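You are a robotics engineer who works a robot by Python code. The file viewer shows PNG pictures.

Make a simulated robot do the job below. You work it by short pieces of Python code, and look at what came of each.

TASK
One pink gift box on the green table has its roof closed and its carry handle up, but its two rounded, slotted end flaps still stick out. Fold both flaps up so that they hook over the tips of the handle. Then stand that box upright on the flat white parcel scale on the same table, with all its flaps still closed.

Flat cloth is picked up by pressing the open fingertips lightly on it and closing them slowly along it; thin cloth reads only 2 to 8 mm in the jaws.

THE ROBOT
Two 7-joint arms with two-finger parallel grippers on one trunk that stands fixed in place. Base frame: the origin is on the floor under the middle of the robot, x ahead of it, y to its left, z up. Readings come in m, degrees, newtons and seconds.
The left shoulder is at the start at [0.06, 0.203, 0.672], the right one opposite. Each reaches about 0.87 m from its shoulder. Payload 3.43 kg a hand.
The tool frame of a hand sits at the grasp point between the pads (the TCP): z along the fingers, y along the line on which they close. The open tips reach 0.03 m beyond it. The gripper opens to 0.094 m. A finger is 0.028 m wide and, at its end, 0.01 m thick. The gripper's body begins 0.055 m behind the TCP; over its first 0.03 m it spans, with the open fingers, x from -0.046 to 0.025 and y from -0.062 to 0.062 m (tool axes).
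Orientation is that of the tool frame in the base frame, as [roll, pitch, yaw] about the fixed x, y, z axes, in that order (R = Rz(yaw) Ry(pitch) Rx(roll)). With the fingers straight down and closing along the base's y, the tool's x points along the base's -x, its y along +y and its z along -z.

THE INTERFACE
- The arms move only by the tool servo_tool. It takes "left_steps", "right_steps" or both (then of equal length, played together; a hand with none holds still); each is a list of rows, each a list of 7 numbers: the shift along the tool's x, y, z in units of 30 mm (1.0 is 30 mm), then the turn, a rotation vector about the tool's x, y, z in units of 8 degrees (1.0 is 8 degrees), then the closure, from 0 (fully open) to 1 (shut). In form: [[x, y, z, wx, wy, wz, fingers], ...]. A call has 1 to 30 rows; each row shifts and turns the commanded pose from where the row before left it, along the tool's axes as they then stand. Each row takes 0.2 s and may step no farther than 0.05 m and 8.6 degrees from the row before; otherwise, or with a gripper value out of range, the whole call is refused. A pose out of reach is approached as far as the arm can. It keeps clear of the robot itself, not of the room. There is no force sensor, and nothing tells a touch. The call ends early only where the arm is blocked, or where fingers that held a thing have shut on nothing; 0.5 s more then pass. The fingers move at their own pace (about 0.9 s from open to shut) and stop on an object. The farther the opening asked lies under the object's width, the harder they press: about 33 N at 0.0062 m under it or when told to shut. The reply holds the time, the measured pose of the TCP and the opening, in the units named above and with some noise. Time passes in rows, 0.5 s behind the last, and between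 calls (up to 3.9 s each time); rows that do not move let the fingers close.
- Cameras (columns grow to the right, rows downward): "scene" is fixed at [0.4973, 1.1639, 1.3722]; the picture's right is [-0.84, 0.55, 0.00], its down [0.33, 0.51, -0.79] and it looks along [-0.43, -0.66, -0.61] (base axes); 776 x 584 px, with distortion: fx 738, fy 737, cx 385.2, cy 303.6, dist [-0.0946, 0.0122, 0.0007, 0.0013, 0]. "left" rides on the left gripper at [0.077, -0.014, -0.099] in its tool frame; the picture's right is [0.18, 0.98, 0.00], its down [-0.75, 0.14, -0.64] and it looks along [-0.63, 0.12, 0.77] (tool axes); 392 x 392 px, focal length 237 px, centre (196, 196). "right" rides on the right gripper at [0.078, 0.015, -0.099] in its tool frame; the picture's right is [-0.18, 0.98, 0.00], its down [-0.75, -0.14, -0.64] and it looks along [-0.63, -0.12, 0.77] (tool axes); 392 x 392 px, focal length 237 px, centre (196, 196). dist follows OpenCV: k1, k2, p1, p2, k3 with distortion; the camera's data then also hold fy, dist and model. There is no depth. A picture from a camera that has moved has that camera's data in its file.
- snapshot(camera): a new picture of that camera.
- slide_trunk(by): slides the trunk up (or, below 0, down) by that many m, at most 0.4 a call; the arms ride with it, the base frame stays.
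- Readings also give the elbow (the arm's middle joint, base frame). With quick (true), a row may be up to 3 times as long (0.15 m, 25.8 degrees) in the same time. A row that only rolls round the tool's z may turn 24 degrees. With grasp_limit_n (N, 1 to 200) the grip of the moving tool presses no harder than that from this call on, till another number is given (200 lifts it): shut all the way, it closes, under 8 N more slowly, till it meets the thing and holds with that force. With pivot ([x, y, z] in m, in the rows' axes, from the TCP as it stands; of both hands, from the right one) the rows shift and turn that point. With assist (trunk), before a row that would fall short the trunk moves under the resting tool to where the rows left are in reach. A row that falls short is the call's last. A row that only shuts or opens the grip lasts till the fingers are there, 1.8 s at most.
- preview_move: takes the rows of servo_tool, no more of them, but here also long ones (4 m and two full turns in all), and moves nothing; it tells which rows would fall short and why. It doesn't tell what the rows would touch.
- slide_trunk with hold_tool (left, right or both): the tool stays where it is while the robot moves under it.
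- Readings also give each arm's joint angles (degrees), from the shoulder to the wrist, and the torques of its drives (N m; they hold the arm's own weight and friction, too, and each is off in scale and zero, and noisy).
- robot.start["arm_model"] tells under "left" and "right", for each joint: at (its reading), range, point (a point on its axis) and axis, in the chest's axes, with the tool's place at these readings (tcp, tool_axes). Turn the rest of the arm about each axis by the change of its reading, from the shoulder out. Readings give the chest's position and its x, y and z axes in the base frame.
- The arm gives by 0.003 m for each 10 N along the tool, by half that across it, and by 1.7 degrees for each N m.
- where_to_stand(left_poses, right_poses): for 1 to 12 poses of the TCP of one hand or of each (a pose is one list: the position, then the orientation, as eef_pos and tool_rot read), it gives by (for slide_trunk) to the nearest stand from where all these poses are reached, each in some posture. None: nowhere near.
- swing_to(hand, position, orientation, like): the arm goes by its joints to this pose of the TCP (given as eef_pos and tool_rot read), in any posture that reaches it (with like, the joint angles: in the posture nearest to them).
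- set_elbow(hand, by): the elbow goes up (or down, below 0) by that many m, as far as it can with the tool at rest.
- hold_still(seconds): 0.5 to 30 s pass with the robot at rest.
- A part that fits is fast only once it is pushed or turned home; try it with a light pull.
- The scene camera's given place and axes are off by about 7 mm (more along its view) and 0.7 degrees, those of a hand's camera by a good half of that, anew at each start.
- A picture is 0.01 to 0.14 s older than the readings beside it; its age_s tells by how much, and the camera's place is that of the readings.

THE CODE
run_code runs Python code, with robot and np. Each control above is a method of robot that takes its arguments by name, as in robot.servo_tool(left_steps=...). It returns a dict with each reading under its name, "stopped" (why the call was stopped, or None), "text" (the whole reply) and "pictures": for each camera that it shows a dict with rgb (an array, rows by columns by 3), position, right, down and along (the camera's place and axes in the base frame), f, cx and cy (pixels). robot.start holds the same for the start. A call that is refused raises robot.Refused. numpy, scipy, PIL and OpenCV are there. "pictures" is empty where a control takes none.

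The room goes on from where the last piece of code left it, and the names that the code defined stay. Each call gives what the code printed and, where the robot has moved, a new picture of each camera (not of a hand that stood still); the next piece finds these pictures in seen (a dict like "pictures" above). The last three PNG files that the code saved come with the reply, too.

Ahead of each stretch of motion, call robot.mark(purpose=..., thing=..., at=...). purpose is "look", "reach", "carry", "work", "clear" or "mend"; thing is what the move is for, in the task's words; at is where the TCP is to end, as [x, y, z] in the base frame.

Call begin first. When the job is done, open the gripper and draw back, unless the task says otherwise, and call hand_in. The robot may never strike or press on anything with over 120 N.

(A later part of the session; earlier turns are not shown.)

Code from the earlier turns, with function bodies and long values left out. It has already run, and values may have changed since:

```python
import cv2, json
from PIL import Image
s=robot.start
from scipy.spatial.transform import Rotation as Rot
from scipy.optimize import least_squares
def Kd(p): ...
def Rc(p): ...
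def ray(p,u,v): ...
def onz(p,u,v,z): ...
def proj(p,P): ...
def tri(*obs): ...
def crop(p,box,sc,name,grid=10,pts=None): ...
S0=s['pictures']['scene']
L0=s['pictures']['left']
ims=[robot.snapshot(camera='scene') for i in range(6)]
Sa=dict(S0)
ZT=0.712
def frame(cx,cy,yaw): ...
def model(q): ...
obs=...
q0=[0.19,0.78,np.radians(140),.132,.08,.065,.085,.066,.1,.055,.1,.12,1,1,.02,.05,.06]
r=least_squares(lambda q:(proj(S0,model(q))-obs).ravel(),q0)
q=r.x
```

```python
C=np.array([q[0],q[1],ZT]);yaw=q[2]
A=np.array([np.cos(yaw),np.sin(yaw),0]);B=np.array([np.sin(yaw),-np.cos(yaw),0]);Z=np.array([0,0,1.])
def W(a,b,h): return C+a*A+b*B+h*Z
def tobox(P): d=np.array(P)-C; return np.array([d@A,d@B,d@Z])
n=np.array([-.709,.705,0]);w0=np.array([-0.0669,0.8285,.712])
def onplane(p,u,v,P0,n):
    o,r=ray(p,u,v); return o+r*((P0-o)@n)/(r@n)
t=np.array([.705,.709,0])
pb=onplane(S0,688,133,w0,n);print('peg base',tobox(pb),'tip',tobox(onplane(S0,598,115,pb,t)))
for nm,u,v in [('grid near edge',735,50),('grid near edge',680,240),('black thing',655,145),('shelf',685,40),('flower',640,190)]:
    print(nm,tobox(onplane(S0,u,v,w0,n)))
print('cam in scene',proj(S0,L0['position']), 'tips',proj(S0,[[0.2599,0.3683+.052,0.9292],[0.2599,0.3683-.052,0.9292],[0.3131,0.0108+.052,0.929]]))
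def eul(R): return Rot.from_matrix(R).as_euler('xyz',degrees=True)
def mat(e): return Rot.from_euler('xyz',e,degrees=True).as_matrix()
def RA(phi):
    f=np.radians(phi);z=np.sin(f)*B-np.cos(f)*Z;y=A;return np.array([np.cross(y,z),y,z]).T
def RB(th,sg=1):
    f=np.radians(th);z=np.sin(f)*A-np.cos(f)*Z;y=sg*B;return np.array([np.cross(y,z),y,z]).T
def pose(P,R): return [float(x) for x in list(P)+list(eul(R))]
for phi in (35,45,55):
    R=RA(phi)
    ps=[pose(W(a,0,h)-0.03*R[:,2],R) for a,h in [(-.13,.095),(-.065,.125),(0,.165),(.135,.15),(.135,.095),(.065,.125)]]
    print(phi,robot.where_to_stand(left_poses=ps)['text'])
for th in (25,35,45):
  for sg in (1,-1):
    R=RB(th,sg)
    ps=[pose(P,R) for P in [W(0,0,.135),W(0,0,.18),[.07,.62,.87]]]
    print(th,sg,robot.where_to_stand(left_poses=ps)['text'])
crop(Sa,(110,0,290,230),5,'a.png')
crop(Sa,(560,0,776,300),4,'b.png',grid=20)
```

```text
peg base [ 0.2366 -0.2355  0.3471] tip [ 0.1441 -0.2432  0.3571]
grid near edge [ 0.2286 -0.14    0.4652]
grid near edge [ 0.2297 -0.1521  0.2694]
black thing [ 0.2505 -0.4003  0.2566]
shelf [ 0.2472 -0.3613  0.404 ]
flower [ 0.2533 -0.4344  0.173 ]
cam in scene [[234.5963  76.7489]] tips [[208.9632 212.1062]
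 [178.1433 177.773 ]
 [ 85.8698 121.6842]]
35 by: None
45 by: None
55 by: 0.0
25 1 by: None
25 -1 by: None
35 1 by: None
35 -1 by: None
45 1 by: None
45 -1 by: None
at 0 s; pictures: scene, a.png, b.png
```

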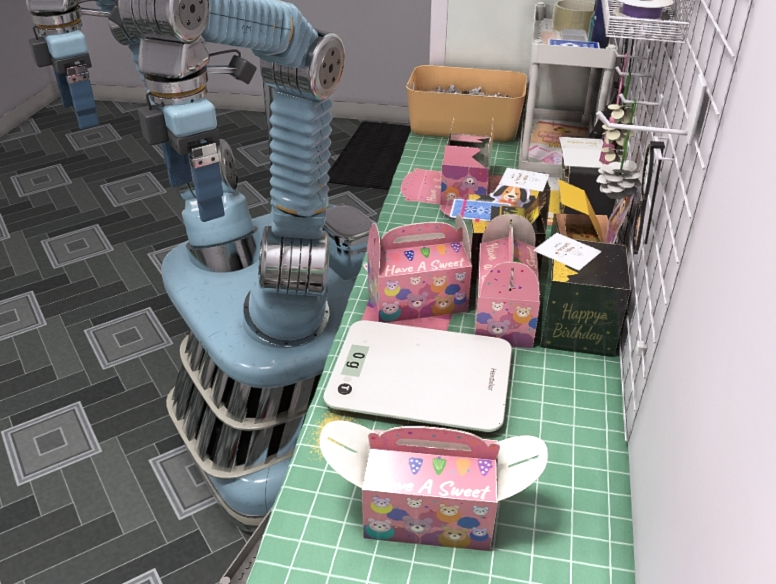

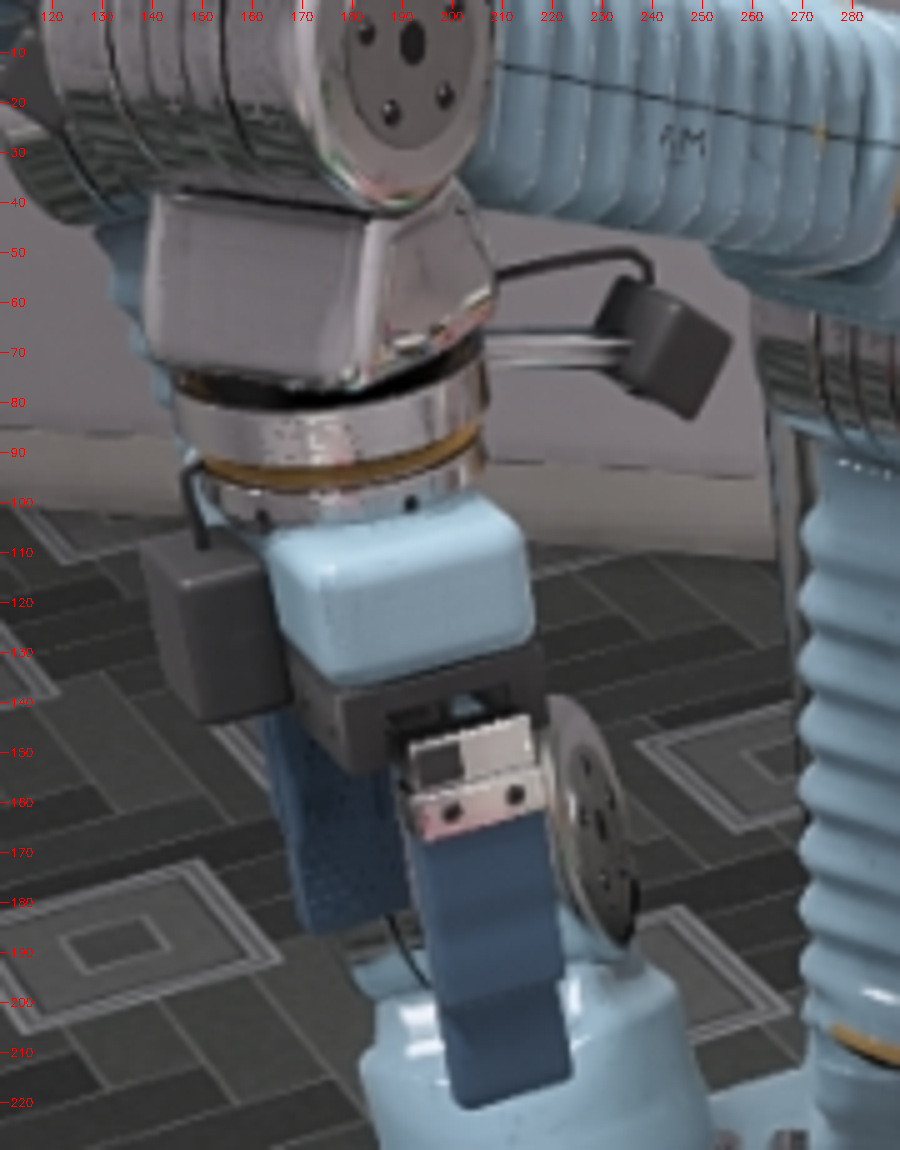

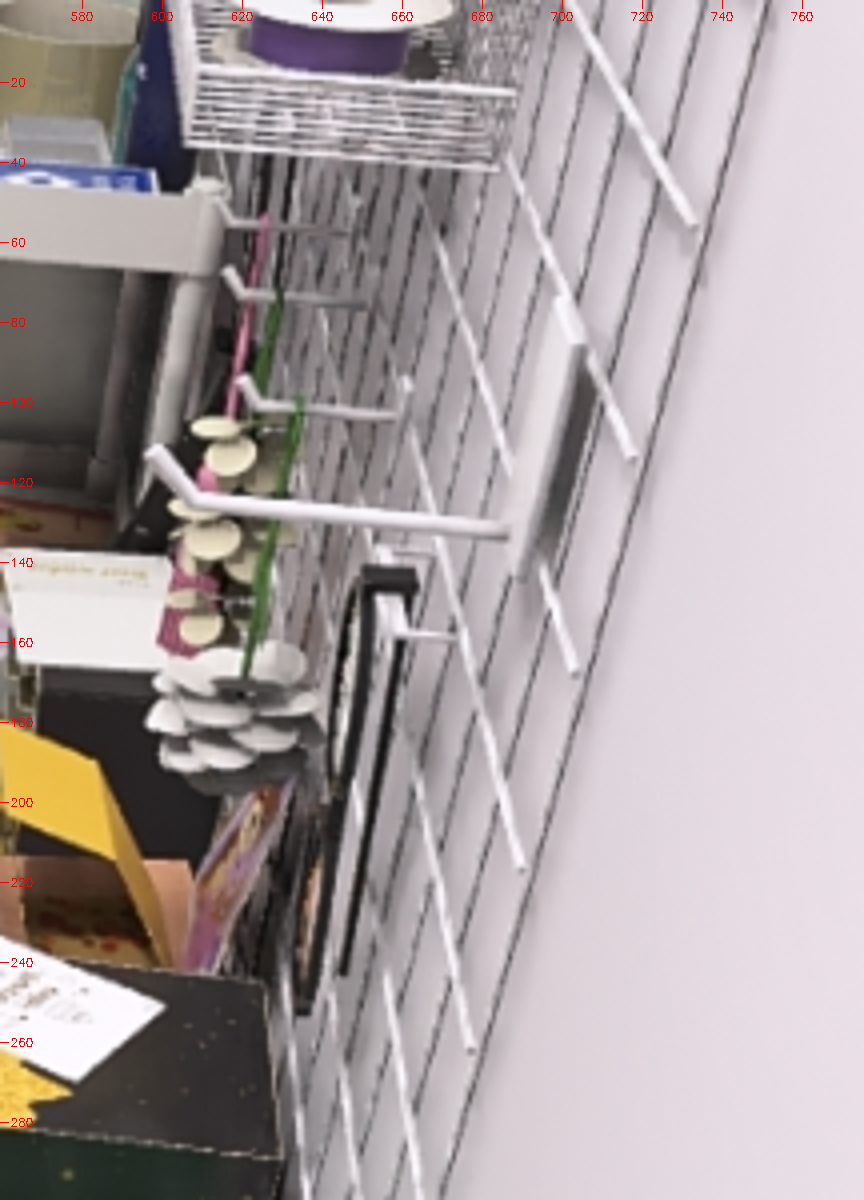

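```python
M=s['arm_model']['left'];q_at=np.array(M['at']);rng=np.array(M['range'])
def FK(qd,chest=np.array([0.0007,0,0.6701])):
    R=np.eye(3);t=np.zeros(3);pts=[]
    for i in range(7):
        p=np.array(M['point'][i]);ax=np.array(M['axis'][i]);ax=ax/np.linalg.norm(ax)
        pts.append(R@p+t+chest)
        Ri=Rot.from_rotvec(ax*np.radians(qd[i]-q_at[i])).as_matrix()
        t=t+R@(p-Ri@p);R=R@Ri
    return R@np.array(M['tcp'])+t+chest,R@np.array(M['tool_axes']).T,np.array(pts)
for e in (2,10,20,30,40,60):
    qq=q_at.copy();qq[3]=e;_,_,p=FK(qq);print(e,np.linalg.norm(p[5]-p[1]))
SH=np.array([0.06,0.2023,0.6714])
def wd(P,R,dz=0): return np.linalg.norm(P-0.205*R[:,2]-SH-[0,0,dz])
for th in (35,45,55,65):
  for sg in (1,-1):
    R=RB(th,sg)
    print(th,sg,[(round(wd(P,R),3),robot.where_to_stand(left_poses=[pose(P,R)])['text']) for P in [W(0,0,.135),W(0,0,.18),np.array([.07,.62,.87])]])
for phi in (35,45,55):
    R=RA(phi)
    print(phi,[(round(wd(P,R),3),robot.where_to_stand(left_poses=[pose(P,R)])['text']) for P in [W(a,0,h)-0.03*R[:,2] for a,h in [(-.13,.095),(-.065,.125),(0,.165),(.135,.15),(.135,.095),(.065,.125)]]])
```

```text
2 0.6612024814933268
10 0.6638856574384685
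20 0.6626983715668888
30 0.6564755209848707
40 0.6452646953441872
60 0.6082597087104753
35 1 [(np.float64(0.649), 'by: None'), (np.float64(0.674), 'by: None'), (np.float64(0.511), 'by: 0.0')]
35 -1 [(np.float64(0.649), 'by: None'), (np.float64(0.674), 'by: None'), (np.float64(0.511), 'by: 0.0')]
45 1 [(np.float64(0.631), 'by: 0.0'), (np.float64(0.655), 'by: None'), (np.float64(0.488), 'by: 0.0')]
45 -1 [(np.float64(0.631), 'by: 0.0'), (np.float64(0.655), 'by: None'), (np.float64(0.488), 'by: 0.0')]
55 1 [(np.float64(0.613), 'by: 0.0'), (np.float64(0.636), 'by: None'), (np.float64(0.464), 'by: 0.0')]
55 -1 [(np.float64(0.613), 'by: 0.0'), (np.float64(0.636), 'by: None'), (np.float64(0.464), 'by: 0.0')]
65 1 [(np.float64(0.596), 'by: 0.0'), (np.float64(0.617), 'by: 0.0'), (np.float64(0.44), 'by: 0.0')]
65 -1 [(np.float64(0.596), 'by: 0.0'), (np.float64(0.617), 'by: 0.0'), (np.float64(0.44), 'by: 0.0')]
35 [(np.float64(0.532), 'by: 0.0'), (np.float64(0.571), 'by: 0.0'), (np.float64(0.622), 'by: 0.0'), (np.float64(0.684), 'by: None'), (np.float64(0.654), 'by: None'), (np.float64(0.63), 'by: 0.0')]
45 [(np.float64(0.492), 'by: 0.0'), (np.float64(0.533), 'by: 0.0'), (np.float64(0.586), 'by: 0.0'), (np.float64(0.651), 'by: None'), (np.float64(0.623), 'by: 0.0'), (np.float64(0.596), 'by: 0.0')]
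55 [(np.float64(0.454), 'by: 0.0'), (np.float64(0.496), 'by: 0.0'), (np.float64(0.55), 'by: 0.0'), (np.float64(0.62), 'by: 0.0'), (np.float64(0.593), 'by: 0.0'), (np.float64(0.563), 'by: 0.0')]
at 0 s; pictures: scene
```

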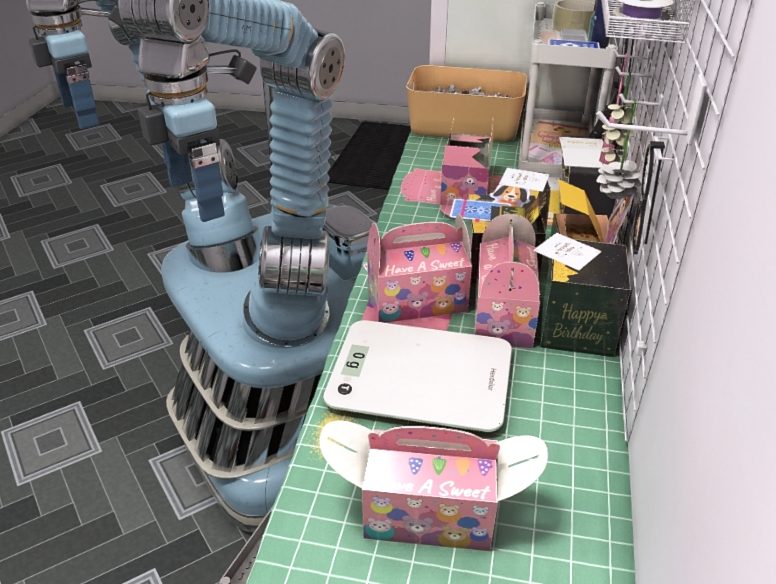

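```python
P0=np.array(s['left_eef_pos']);R0=mat(s['left_tool_rot'])
for u,v in [(345,380),(292,378),(248,440),(205,448),(60,625),(200,690),(822,465),(862,472),(900,545),(938,560),(1050,755),(975,770)]:
    X=onplane(L0,u/3-.33,v/3-.33,P0+0.014*R0[:,0],R0[:,0]);print((u,v),R0.T@(X-P0))
from scipy.interpolate import CubicSpline, PchipInterpolator
from scipy.spatial.transform import Slerp
cmd={'P':P0.copy(),'R':R0.copy(),'g':0.0}
def torows(Ps,Rs,gs):
    rows=[];P,R=cmd['P'],cmd['R']
    for p,r,g in zip(Ps,Rs,gs):
        d=R.T@(p-P);w=np.degrees(Rot.from_matrix(R.T@r).as_rotvec())
        assert np.linalg.norm(d)<0.049 and np.linalg.norm(w)<8.5,(np.linalg.norm(d),np.linalg.norm(w))
        rows.append([float(x) for x in list(d/.03)+list(w/8)+[np.clip(g,0,1)]]);P,R=p,r
    return rows
def ease(n,k=0.25):
    t=(np.arange(n)+.5)/n;v=np.minimum(1,np.minimum(t,1-t)/k+.1);return np.cumsum(v)/v.sum()
def path(wps,n,ts=None):
    wps=[(cmd['P'],cmd['R'],cmd['g'])]+wps
    P=np.array([w[0] for w in wps]);Rs=Rot.from_matrix([w[1] for w in wps]);g=[w[2] for w in wps]
    if ts is None:
        d=np.maximum(np.linalg.norm(np.diff(P,axis=0),axis=1)/.03,np.degrees((Rs[:-1].inv()*Rs[1:]).magnitude())/7)+1e-6
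        ts=np.r_[0,np.cumsum(d)]/d.sum()
    u=np.clip(ease(n),0,ts[-1])
    return PchipInterpolator(ts,(P-C)@np.array([A,B,Z]).T)(u)@np.array([A,B,Z])+C,Slerp(ts,Rs)(u).as_matrix(),np.interp(u,ts,g)
LOG=[]
def show(r):
    P=np.array(r['left_eef_pos']);R=mat(r['left_tool_rot'])
    print('t',r['t'],'stopped',r['stopped'],'tcp',P,'box',tobox(P),'err mm',(tobox(P)-tobox(cmd['P']))*1000,'rot err',np.degrees(Rot.from_matrix(cmd['R'].T@R).as_rotvec()))
    print(' w',r['left_gripper_width'],'q',r['left_joint angles'],'tq',r['left_joint torques'],'elbow',r['left_elbow'],'chest',r['chest position'])
def go(tr,**kw):
    rows=torows(*tr);r=robot.servo_tool(left_steps=rows,**kw)
    cmd.update(P=tr[0][-1].copy(),R=tr[1][-1].copy(),g=float(tr[2][-1]));LOG.append(r);show(r);return r
def prev(tr): print(robot.preview_move(left_steps=torows(*tr))['text'])
Ra=RA(55)
tr=path([(W(-.14,-.10,.15),Ra,1.0)],14)
prev(tr)
```

```text
(345, 380) [ 0.014  -0.0492  0.031 ]
(292, 378) [ 0.014  -0.0581  0.0282]
(248, 440) [ 0.014  -0.0576  0.0044]
(205, 448) [ 0.014  -0.0625  0.0001]
(60, 625) [ 0.014  -0.062  -0.0402]
(200, 690) [ 0.014  -0.0443 -0.047 ]
(822, 465) [0.014  0.047  0.0294]
(862, 472) [0.014  0.0557 0.0294]
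(900, 545) [0.014  0.055  0.0039]
(938, 560) [0.014  0.0612 0.0009]
(1050, 755) [ 0.014   0.06   -0.0412]
(975, 770) [ 0.014   0.0475 -0.0452]
every row is in reach
at 0 s; pictures: scene
```

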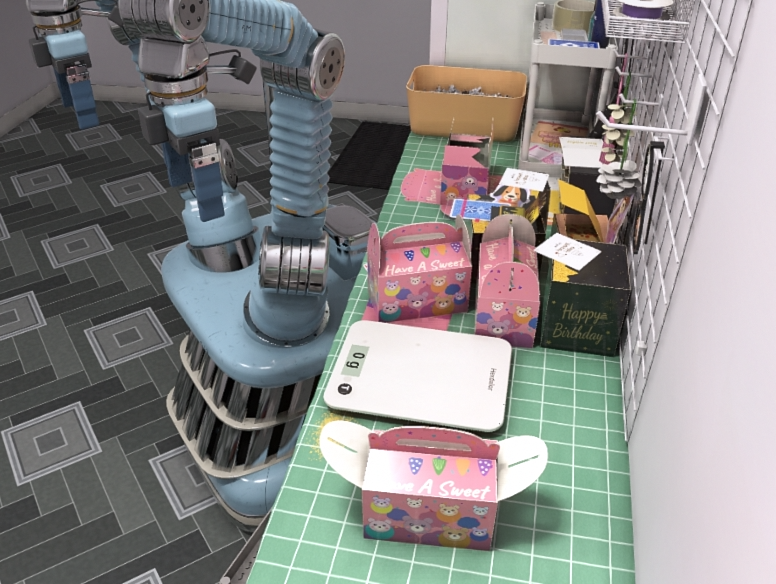

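```python
robot.mark(purpose='reach',thing='near end flap of the pink gift box',at=[float(x) for x in tr[0][-1]])
r1=go(tr)
def avg(cam,n=4):
    ps=[robot.snapshot(camera=cam)['pictures'][cam] for i in range(n)]
    p=dict(ps[-1]);p['rgb']=np.mean([x['rgb'] for x in ps],0).round().astype(np.uint8)
    for k in('position','right','down','along'):p[k]=np.mean([x[k] for x in ps],0)
    return p
S1=avg('scene');L1=avg('left')
crop(L1,(0,0,392,392),3,'a.png',grid=20)
crop(S1,(220,200,560,560),3,'b.png',grid=20)
```

```text
t 3.4 stopped None tcp [0.2344 0.6171 0.86  ] box [-0.1388 -0.0985  0.148 ] err mm [ 1.177   1.5223 -2.    ] rot err [ 0.2608 -0.1001 -0.0272]
 w 0.0 q [59.4, -29.5, -4.4, 113.4, 14.3, 25.8, -30.7] tq [-0.74, -6.62, 2.0, -7.81, 0.22, -0.99, -0.02] elbow [-0.0134, 0.2018, 1.0092] chest [0.0006, 0.0001, 0.6705]
at 3 s; pictures: scene, left, a.png, b.png
```

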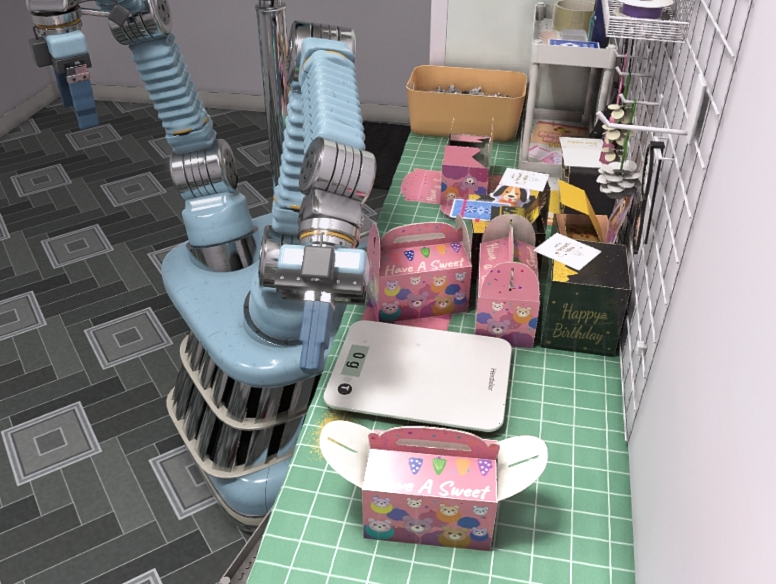

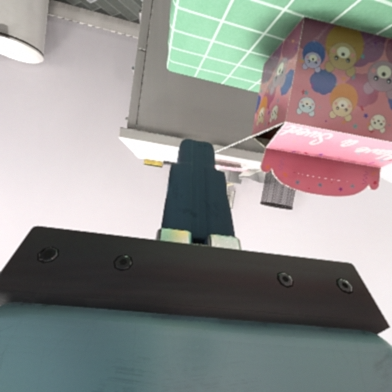

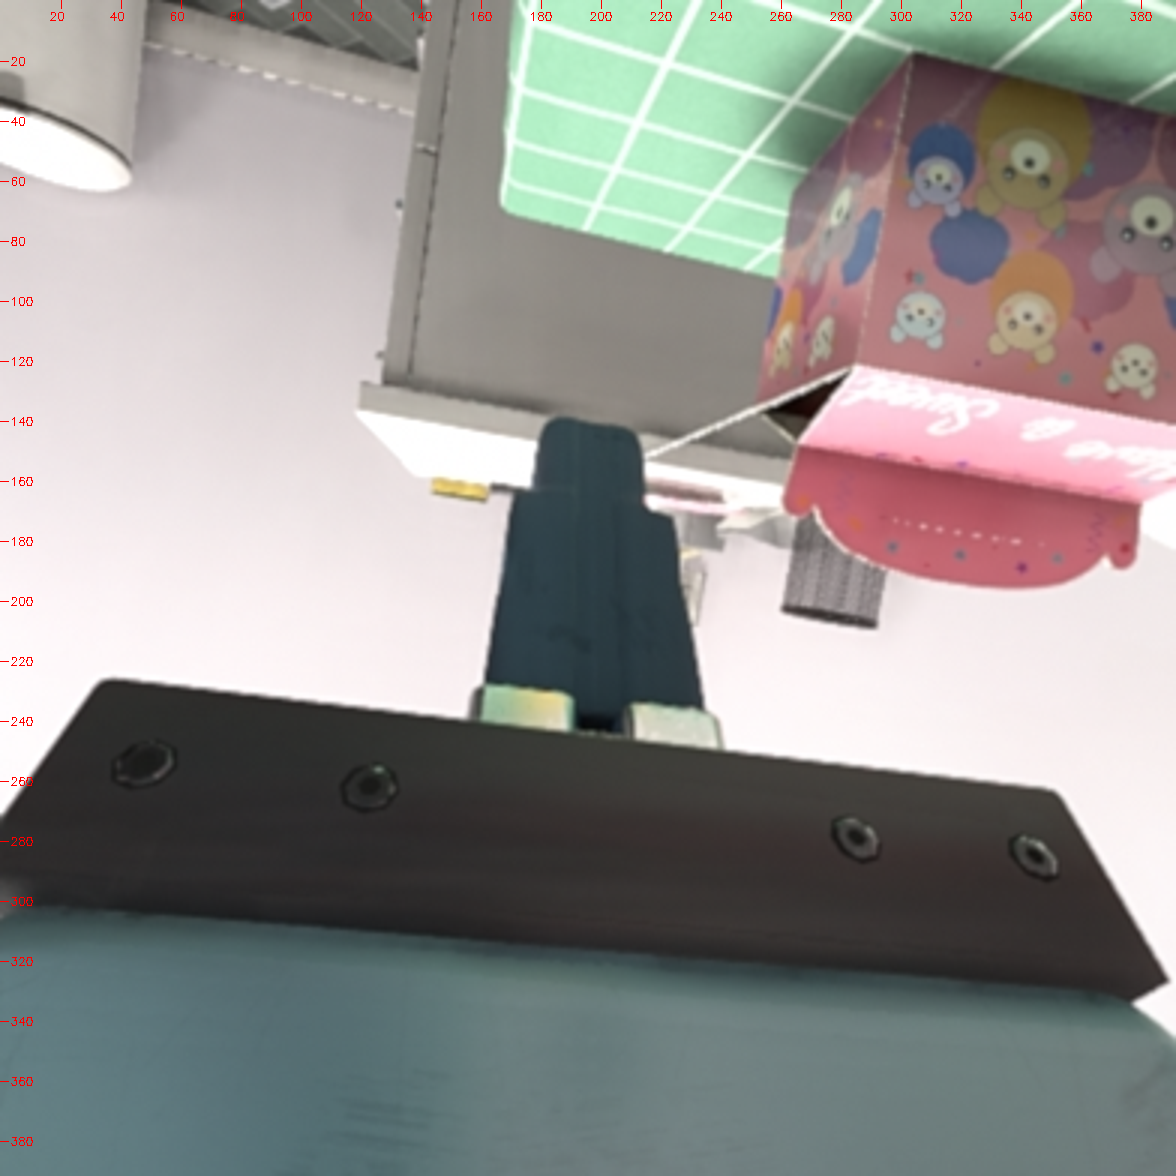

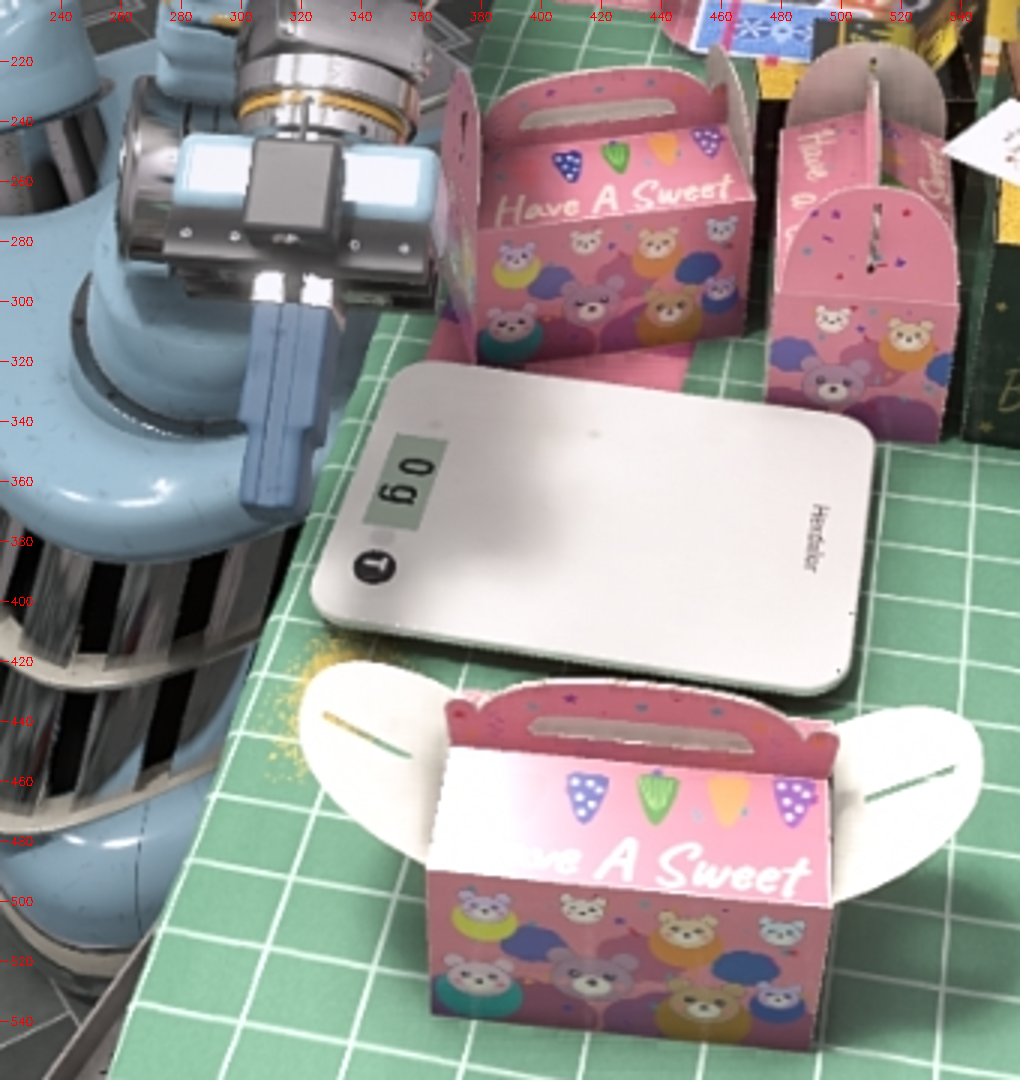

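```python
crop(L1,(240,90,392,210),8,'a.png')
crop(L1,(160,0,320,175),7,'b.png')
Pm=np.array(r1['left_eef_pos']);Rm=mat(r1['left_tool_rot'])
fp=np.array([[-.014,0,.03],[.014,0,.03],[-.014,-.009,.03],[-.014,.009,.03],[-.014,.0145,.001],[-.014,-.0145,.001]])
print(proj(S1,Pm+fp@Rm.T))
print(proj(L1,Pm+np.array([[.014,0,.03],[.014,.009,.03],[.014,-.009,.03]])@Rm.T))
print(Rm.T@(L1['position']-Pm), Rc(L1)@Rm)
print(R0.T@(L0['position']-P0), Rc(L0)@R0)
crop(S1,(270,280,370,390),9,'c.png',pts=proj(S1,Pm+fp@Rm.T))
print(proj(L1,model(q)))
```

```text
[[305.0677 363.7254]
 [309.5156 369.5667]
 [296.6135 362.9774]
 [313.5475 364.4741]
 [322.2648 338.0792]
 [295.2534 335.8108]]
[[198.4268 138.6639]
 [213.1468 141.1761]
 [183.4761 136.1122]]
[ 0.0771 -0.0138 -0.0998] [[ 0.184   0.9829 -0.0042]
 [-0.7527  0.138  -0.6437]
 [-0.6322  0.1217  0.7652]]
[ 0.0784 -0.0134 -0.0986] [[ 0.182   0.9833  0.0018]
 [-0.7526  0.1404 -0.6432]
 [-0.6328  0.1157  0.7656]]
[[267.8257  57.0119]
 [373.7011  80.601 ]
 [255.2934 130.6167]
 [359.4329 149.6378]
 [267.5121 140.8902]
 [384.9139 161.8342]
 [290.8338 112.849 ]
 [432.7549 140.6147]
 [264.5569 159.063 ]
 [382.2261 178.8927]
 [275.3077 160.5327]
 [372.7849 176.9773]
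 [321.4283 188.898 ]
 [225.9186 142.9427]
 [258.1211 128.5682]
 [397.4722 154.6974]
 [416.6609 177.7857]
 [217.1715 146.8472]
 [421.6892 183.836 ]]
at 3 s; pictures: a.png, b.png, c.png
```

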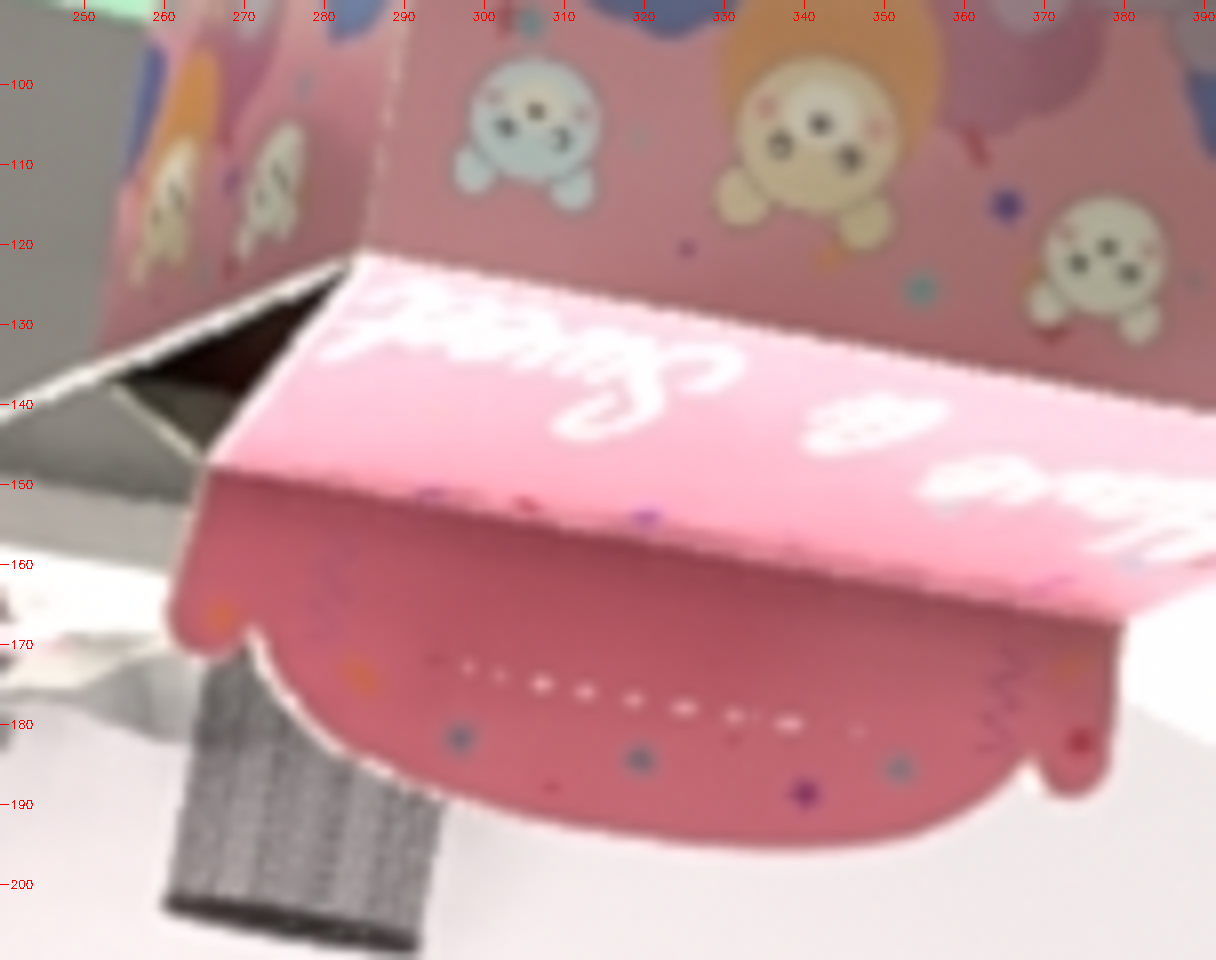

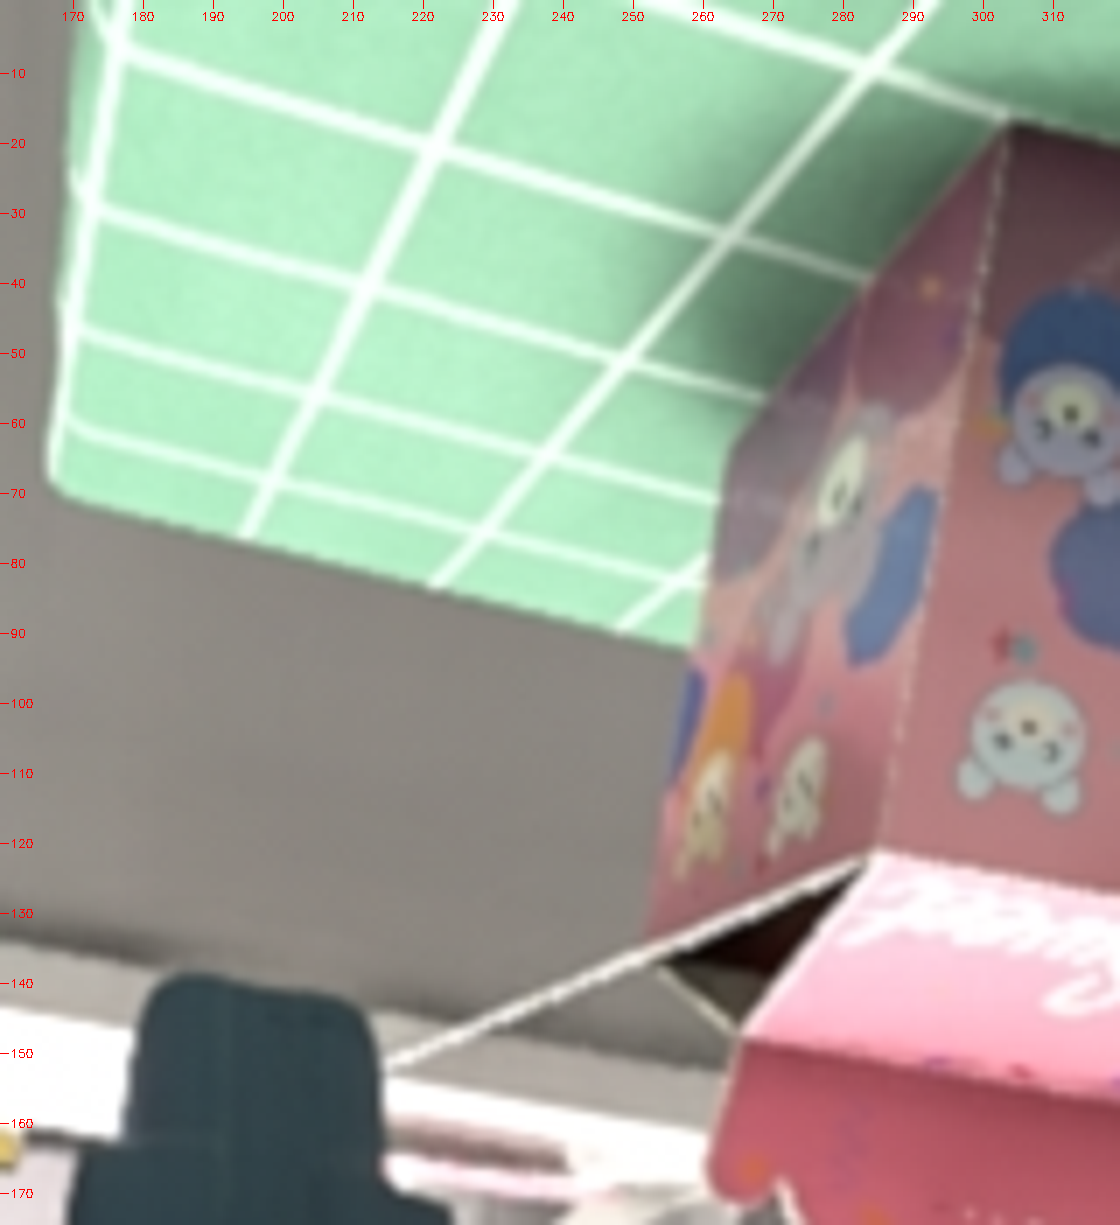

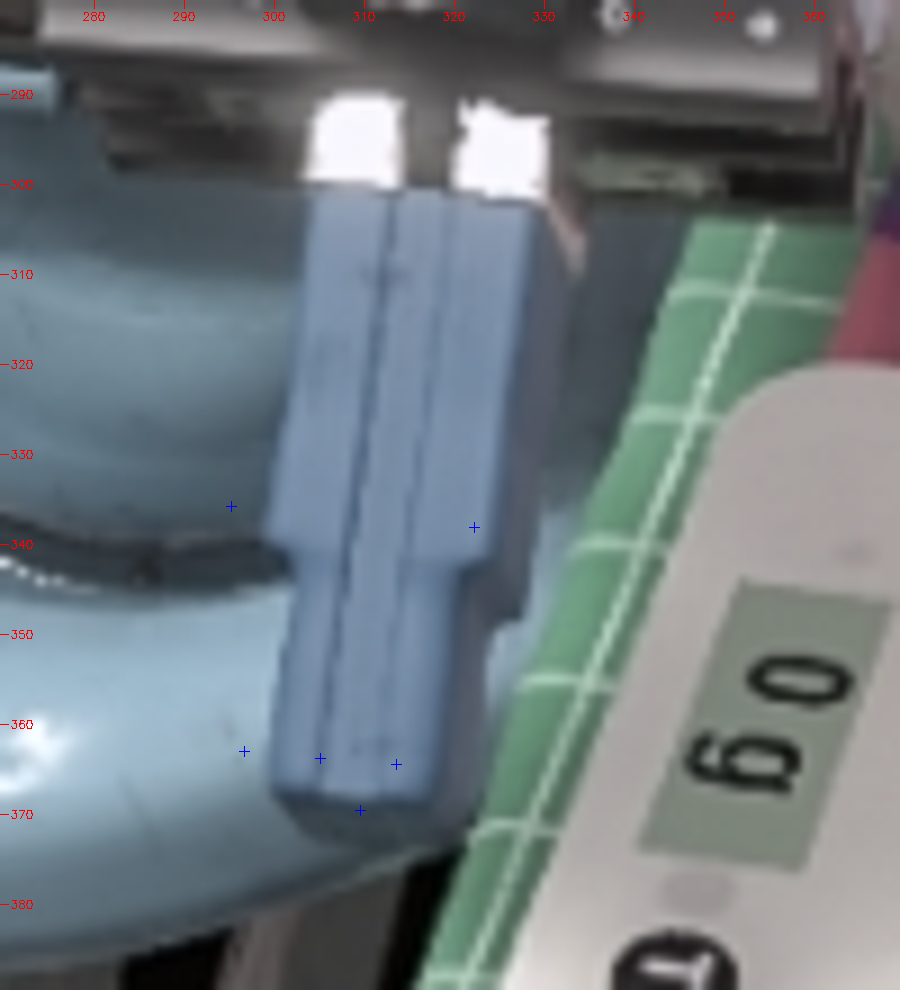

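```python
gS=[(314.5,405.5),(307.5,424),(299.7,443.8),(291,464.7),(282.7,486.8),(324.5,470),(317,492.8),(351.3,498.3),(344.2,522.5),(337,548),(373.8,554.2),(321.3,387.6),(328,371.3),(335,355.3),(341,340.3),(346.8,325.8),(352.3,312),(535.5,505.3),(533.5,529.3),(532,554.5),(537,482),(541,420),(508.5,415.5)]
gL0=[(342,22),(348.2,48.5),(353.6,71.8),(358.8,93.2),(363,112.5)]
gL1=[(176.5,7),(172.5,29),(170,46.5),(221.5,20.7),(212,40.8),(205,56.3),(199.3,68.5),(284,9),(263.7,33.3),(249,51.3),(238,65),(229.3,76),(257.5,82)]
gi=np.array([-.716,.698,0]);gj=np.array([.705,.709,0]);g0=np.array([.2164,.5732,.712])
def idx(p,l): return np.array([[(onz(p,u,v,ZT)-g0)@gi/.039,(onz(p,u,v,ZT)-g0)@gj/.0328] for u,v in l])
print(idx(S0,gS).T,idx(L0,gL0).T,idx(L1,gL1).T,sep='\n')
```

```text
[[ 0.0074  0.0058 -0.0051 -0.0297 -0.0293  0.9882  0.9887  1.9857  1.9796  1.981   2.9749  0.0096  0.0284  0.062   0.0753  0.0888  0.1014  7.0913
   7.0699  7.0652  7.1015  7.1367  6.1192]
 [-0.0101  0.9635  1.954   2.9474  3.9348  2.9325  3.9351  3.9186  4.9098  5.8929  5.8756 -1.003  -1.9584 -2.9473 -3.9162 -4.8988 -5.8793  2.9877
   3.9579  4.9155  1.9923 -0.9717 -0.966 ]]
[[ 0.0153  0.0046 -0.0075 -0.0128 -0.0332]
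 [-1.9562 -0.9666  0.0085  1.0134  2.0076]]
[[-0.1048 -0.1257 -0.1283  0.9487  0.9414  0.9432  0.939   2.0288  2.017   2.0135  2.0152  2.021   3.0558]
 [ 4.2611  5.2657  6.3104  4.2743  5.3105  6.3544  7.4039  3.2304  4.2777  5.3256  6.3607  7.4067  7.3148]]
at 3 s; pictures: none, as the robot has not moved
```

```python
iS,iL0,iL1=[np.round(idx(p,l)) for p,l in((S0,gS),(L0,gL0),(L1,gL1))]
def corr(p,d):
    R=Rc(p);U,_,V=np.linalg.svd(R);R=U@V
    Rn=Rot.from_rotvec(d[3:]).as_matrix()@R
    o=dict(p);o['position']=np.array(p['position'])+R.T@d[:3];o['right'],o['down'],o['along']=Rn;return o
LT=dict(L0);LT['position']=np.array([.0774,-.0138,-.0992]);LT['right'],LT['down'],LT['along']=np.array([[.183,.983,0],[-.7527,.140,-.6434],[-.6325,.118,.7654]])
def camat(P,R,d):
    c=corr(LT,d);o=dict(c);o['position']=P+R@c['position']
    for k in('right','down','along'):o[k]=R@c[k]
    return o
names='cx,cy,yaw,L,W,H,Hr,Ue,He,Un,Hn,Ht,a1,a2,s0,s1,Lf,Ur,zt,Hu'.split(',')
def bm(q):
    cx,cy,yaw,L,Wd,H,Hr,Ue,He,Un,Hn,Ht,a1,a2,s0,s1,Lf,Ur,zt,Hu=q
    F0=frame(cx,cy,yaw);F=lambda u,v,w:F0(u,v,w+zt-ZT)
    fl=lambda sg,a,s:F(sg*(L/2+s*np.sin(a)),0,H+s*np.cos(a))
    e=.0006
    ms=np.array([F(-L/2,Wd/2,0),F(L/2,Wd/2,0),F(-L/2,Wd/2,H),F(L/2,Wd/2,H),F(-Ur,e,Hr),F(Ur,e,Hr),F(-L/2,-Wd/2,H),F(L/2,-Wd/2,H),
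      F(-Ue,0,He),F(Ue,0,He),F(-Un,0,Hn),F(Un,0,Hn),F(0,0,Ht),fl(-1,a1,s1),fl(-1,a1,s0),fl(1,a2,s0),fl(1,a2,s1),fl(-1,a1,Lf),fl(1,a2,Lf),F(-(Ue+Un)/2,0,Hu),F((Ue+Un)/2,0,Hu)])
    ml=np.array([F(-L/2,-Wd/2,0),F(-L/2,Wd/2,0),F(-L/2,-Wd/2,H),F(-L/2,Wd/2,H),F(-Ur,-e,Hr),F(Ur,-e,Hr),F(-Ue,0,He),F(Ue,0,He),F(-Un,0,Hn),F(Un,0,Hn),F(-(Ue+Un)/2,0,Hu),F((Ue+Un)/2,0,Hu)])
    return ms,ml
oS=np.vstack([obs,[(373,432.3),(494,443.3)]])
oL=np.array([(303.8,16.7),(263.8,63.8),(284.6,121),(251.3,135.8),(265.2,147.6),(380.2,167.3),(260.3,166),(378,184.5),(270.8,168),(368.3,184.3),(264.5,171.8),(373,189.2)])
Pr=np.array(s['right_eef_pos']);Rr=mat(s['right_tool_rot'])
fS=np.array([Pm+Rm@[-.014,0,.029],Pm+Rm@[-.014,0,.002],Pm+Rm@[.014,0,.03],P0+R0@[0,.056,.029],P0+R0@[-.0135,-.047,.03],Pr+Rr@[0,.056,.029]])
ofS=np.array([(308.7,367.7),(311.5,341),(313,373.8),(211.7,218.3),(171.5,186),(88.5,127)])
fL=np.array([[.014,0,.03],[.014,-.047,.03],[.014,.047,.03]]);ofL=np.array([(197.7,140.2),(115,126.5),(273.8,154.5)])
def res(x,pr=False):
    dS,dL,n0,n1,g,qb=x[:6],x[6:12],x[12:18],x[18:24],x[24:29],x[29:]
    S=corr(S0,dS);l0=corr(corr(L0,n0),dL);l1=corr(corr(L1,n1),dL)
    G=lambda I:np.array([g[0],g[1],qb[18]])+np.outer(I[:,0]*g[3],[-np.sin(g[2]),np.cos(g[2]),0])+np.outer(I[:,1]*g[4],[np.cos(g[2]),np.sin(g[2]),0])
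    ms,ml=bm(qb)
    parts=[(proj(S,G(iS))-gS)/.5,(proj(l0,G(iL0))-gL0)/.5,(proj(l1,G(iL1))-gL1)/.5,(proj(S,ms)-oS)/.7,(proj(l1,ml)-oL)/.7,(proj(S,fS)-ofS)/1.3,(proj(corr(LT,dL),fL)-ofL)/1.0,
      dS/np.r_[.004,.004,.007,[np.radians(.5)]*3],dL/np.r_[[.0025]*3,[np.radians(.3)]*3],n0/np.r_[[.0007]*3,[np.radians(.15)]*3],n1/np.r_[[.0007]*3,[np.radians(.15)]*3]]
    if pr:
        for p in parts: print(np.round(p.T,1))
    return np.concatenate([p.ravel() for p in parts])
x0=np.r_[np.zeros(24),.2164,.5732,np.radians(45),.039,.0328,q,.0625,.712,.119]
rr=least_squares(res,x0,x_scale='jac');x=rr.x;res(x,True)
sd=np.sqrt(np.diag(np.linalg.inv(rr.jac.T@rr.jac)))
print(x[:6],x[6:12],x[24:29])
for nme,v,e in zip(names,x[29:],sd[29:]): print(nme,*( (round(np.degrees(v),2),round(np.degrees(e),2)) if nme in('yaw','a1','a2') else (round(v,4),round(e,4))))
```

```text
[[ 0.5 -0.3 -0.4  0.6 -0.2  0.1 -0.5  0.5  0.1 -0.9  0.5  0.9  0.9 -0.4 -0.3 -0.3 -0.3 -0.2  0.5 -0.1 -0.   0.   0.1]
 [ 0.3  0.5  0.  -0.4 -0.9  0.4 -0.8  0.4 -0.2 -0.4  1.   0.9 -0.   0.1 -0.2 -0.   0.  -1.3 -0.7  0.5 -0.6  0.3  0. ]]
[[-0.1 -0.   0.3 -0.2  0.4]
 [-0.5 -0.1  0.8  0.5  0.2]]
[[-0.7  0.1 -0.3  0.7  0.4 -0.3 -0.4  0.1  0.7  0.5 -0.3 -1.  -0.9]
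 [ 0.   1.4  0.7 -0.1 -0.1 -0.5 -0.8  0.5 -0.1 -0.5 -0.6 -0.8  1.3]]
[[-0.6 -0.7 -0.4 -0.1 -0.  -0.5  0.2 -0.3 -0.3 -0.1 -0.6 -0.2  1.   1.1 -0.5  0.   1.2  0.1  0.  -0.1  0. ]
 [ 0.   0.4  0.1 -0.3  0.   0.3  0.1  0.9 -0.2  0.6 -0.6 -0.5  0.1  0.8  1.2 -0.2 -0.6 -0.  -0.3  0.2 -0.5]]
[[-0.2  0.1  0.2  0.2  0.3  0.7 -0.1  0.   0.   0.2  0.3 -1. ]
 [-1.  -0.8  0.3  0.9 -0.1  0.6 -0.5  0.9 -0.2 -0.5 -0.3 -0.1]]
[[-0.7 -0.2 -0.7  0.7  0.2  0.1]
 [-0.4  0.9  0.  -1.1  0.2 -0.7]]
[[-0.2  1.2 -1.1]
 [ 0.3  0.2 -1.2]]
[-0.3 -0.4  0.1 -0.4  0.2 -0.1]
[ 0.5 -0.3  0.3  0.   0.3 -0.1]
[ 0.3  0.7 -0.1  0.9 -0.4 -0.8]
[-0.1 -0.1 -0.7 -0.6  0.5  0.5]
[-0.0013 -0.0015  0.0009 -0.0036  0.0019 -0.0012] [ 0.0012 -0.0007  0.0007  0.0002  0.0014 -0.0006] [0.2178 0.5714 0.7838 0.0394 0.0321]
cx 0.194 0.0008
cy 0.7797 0.0013
yaw 139.91 0.21
L 0.1306 0.0007
W 0.0789 0.0007
H 0.08 0.0006
Hr 0.0963 0.0007
Ue 0.0641 0.0004
He 0.1141 0.0008
Un 0.0532 0.0004
Hn 0.1145 0.0008
Ht 0.1341 0.0013
a1 56.53 0.95
a2 54.11 0.9
s0 0.0124 0.0006
s1 0.0465 0.0006
Lf 0.0556 0.0006
Ur 0.0623 0.0005
zt 0.7185 0.001
Hu 0.1191 0.0008
at 3 s; pictures: none, as the robot has not moved
```

```python
qb=x[29:].copy();dS=x[:6].copy();dL=x[6:12].copy()
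C=np.array([qb[0],qb[1],qb[18]]);yaw=qb[2]
A=np.array([np.cos(yaw),np.sin(yaw),0]);B=np.array([np.sin(yaw),-np.cos(yaw),0])
Ra=RA(55)
def KP(a,b,h,sg,R=None):
    R=Ra if R is None else R
    return W(a,b,h)-R@np.array([.014,-sg*.009,.03])   # sg=-1 near flap, +1 far flap
def arc(th,sg,b=-.003):
    t=np.radians(th);return KP(sg*(.0658+.0556*np.sin(t)),b,.08+.0556*np.cos(t)-.0125,sg)
tr=path([(KP(-.124,-.03,.104,-1),Ra,1),(KP(-.117,-.003,.095,-1),Ra,1)],6)
robot.mark(purpose='reach',thing='near end flap of the pink gift box',at=[float(v) for v in tr[0][-1]])
r2=go(tr)
tr=path([(arc(th,-1),Ra,1) for th in (56,48,40,32,24,16,10,4)],12)
robot.mark(purpose='work',thing='near end flap of the pink gift box',at=[float(v) for v in tr[0][-1]])
r3=go(tr)
def look():
    global S,L
    S=corr(avg('scene'),dS);L=corr(avg('left'),dL)
look();S3,L3=S,L
crop(L,(140,0,392,240),5,'a.png')
crop(S,(320,370,560,560),5,'b.png',pts=proj(S,bm(qb)[0][:4]))
```

```text
t 5.6 stopped None tcp [0.279  0.6841 0.8433] box [-0.1266 -0.0184  0.1248] err mm [-0.6102  1.1569  1.1293] rot err [ 0.0469 -0.2002 -0.1064]
 w 0.0 q [57.3, -16.2, -5.4, 103.1, 15.0, 22.6, -30.8] tq [-1.32, -10.0, 1.85, -7.93, 0.08, -0.85, 0.0] elbow [0.0239, 0.2728, 1.0068] chest [0.0006, 0.0002, 0.6705]
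t 8.3 stopped None tcp [0.2418 0.714  0.8725] box [-0.0789 -0.0195  0.154 ] err mm [-0.2171  0.0778  2.3647] rot err [ 0.111  -0.2     0.0078]
 w 0.0 q [53.7, -14.5, -14.6, 94.4, 20.0, 31.0, -38.1] tq [-0.9, -10.53, 2.24, -7.84, 0.18, -0.92, 0.0] elbow [0.0216, 0.2825, 1.0057] chest [0.0006, 0.0004, 0.6705]
at 8 s; pictures: scene, left, a.png, b.png
```

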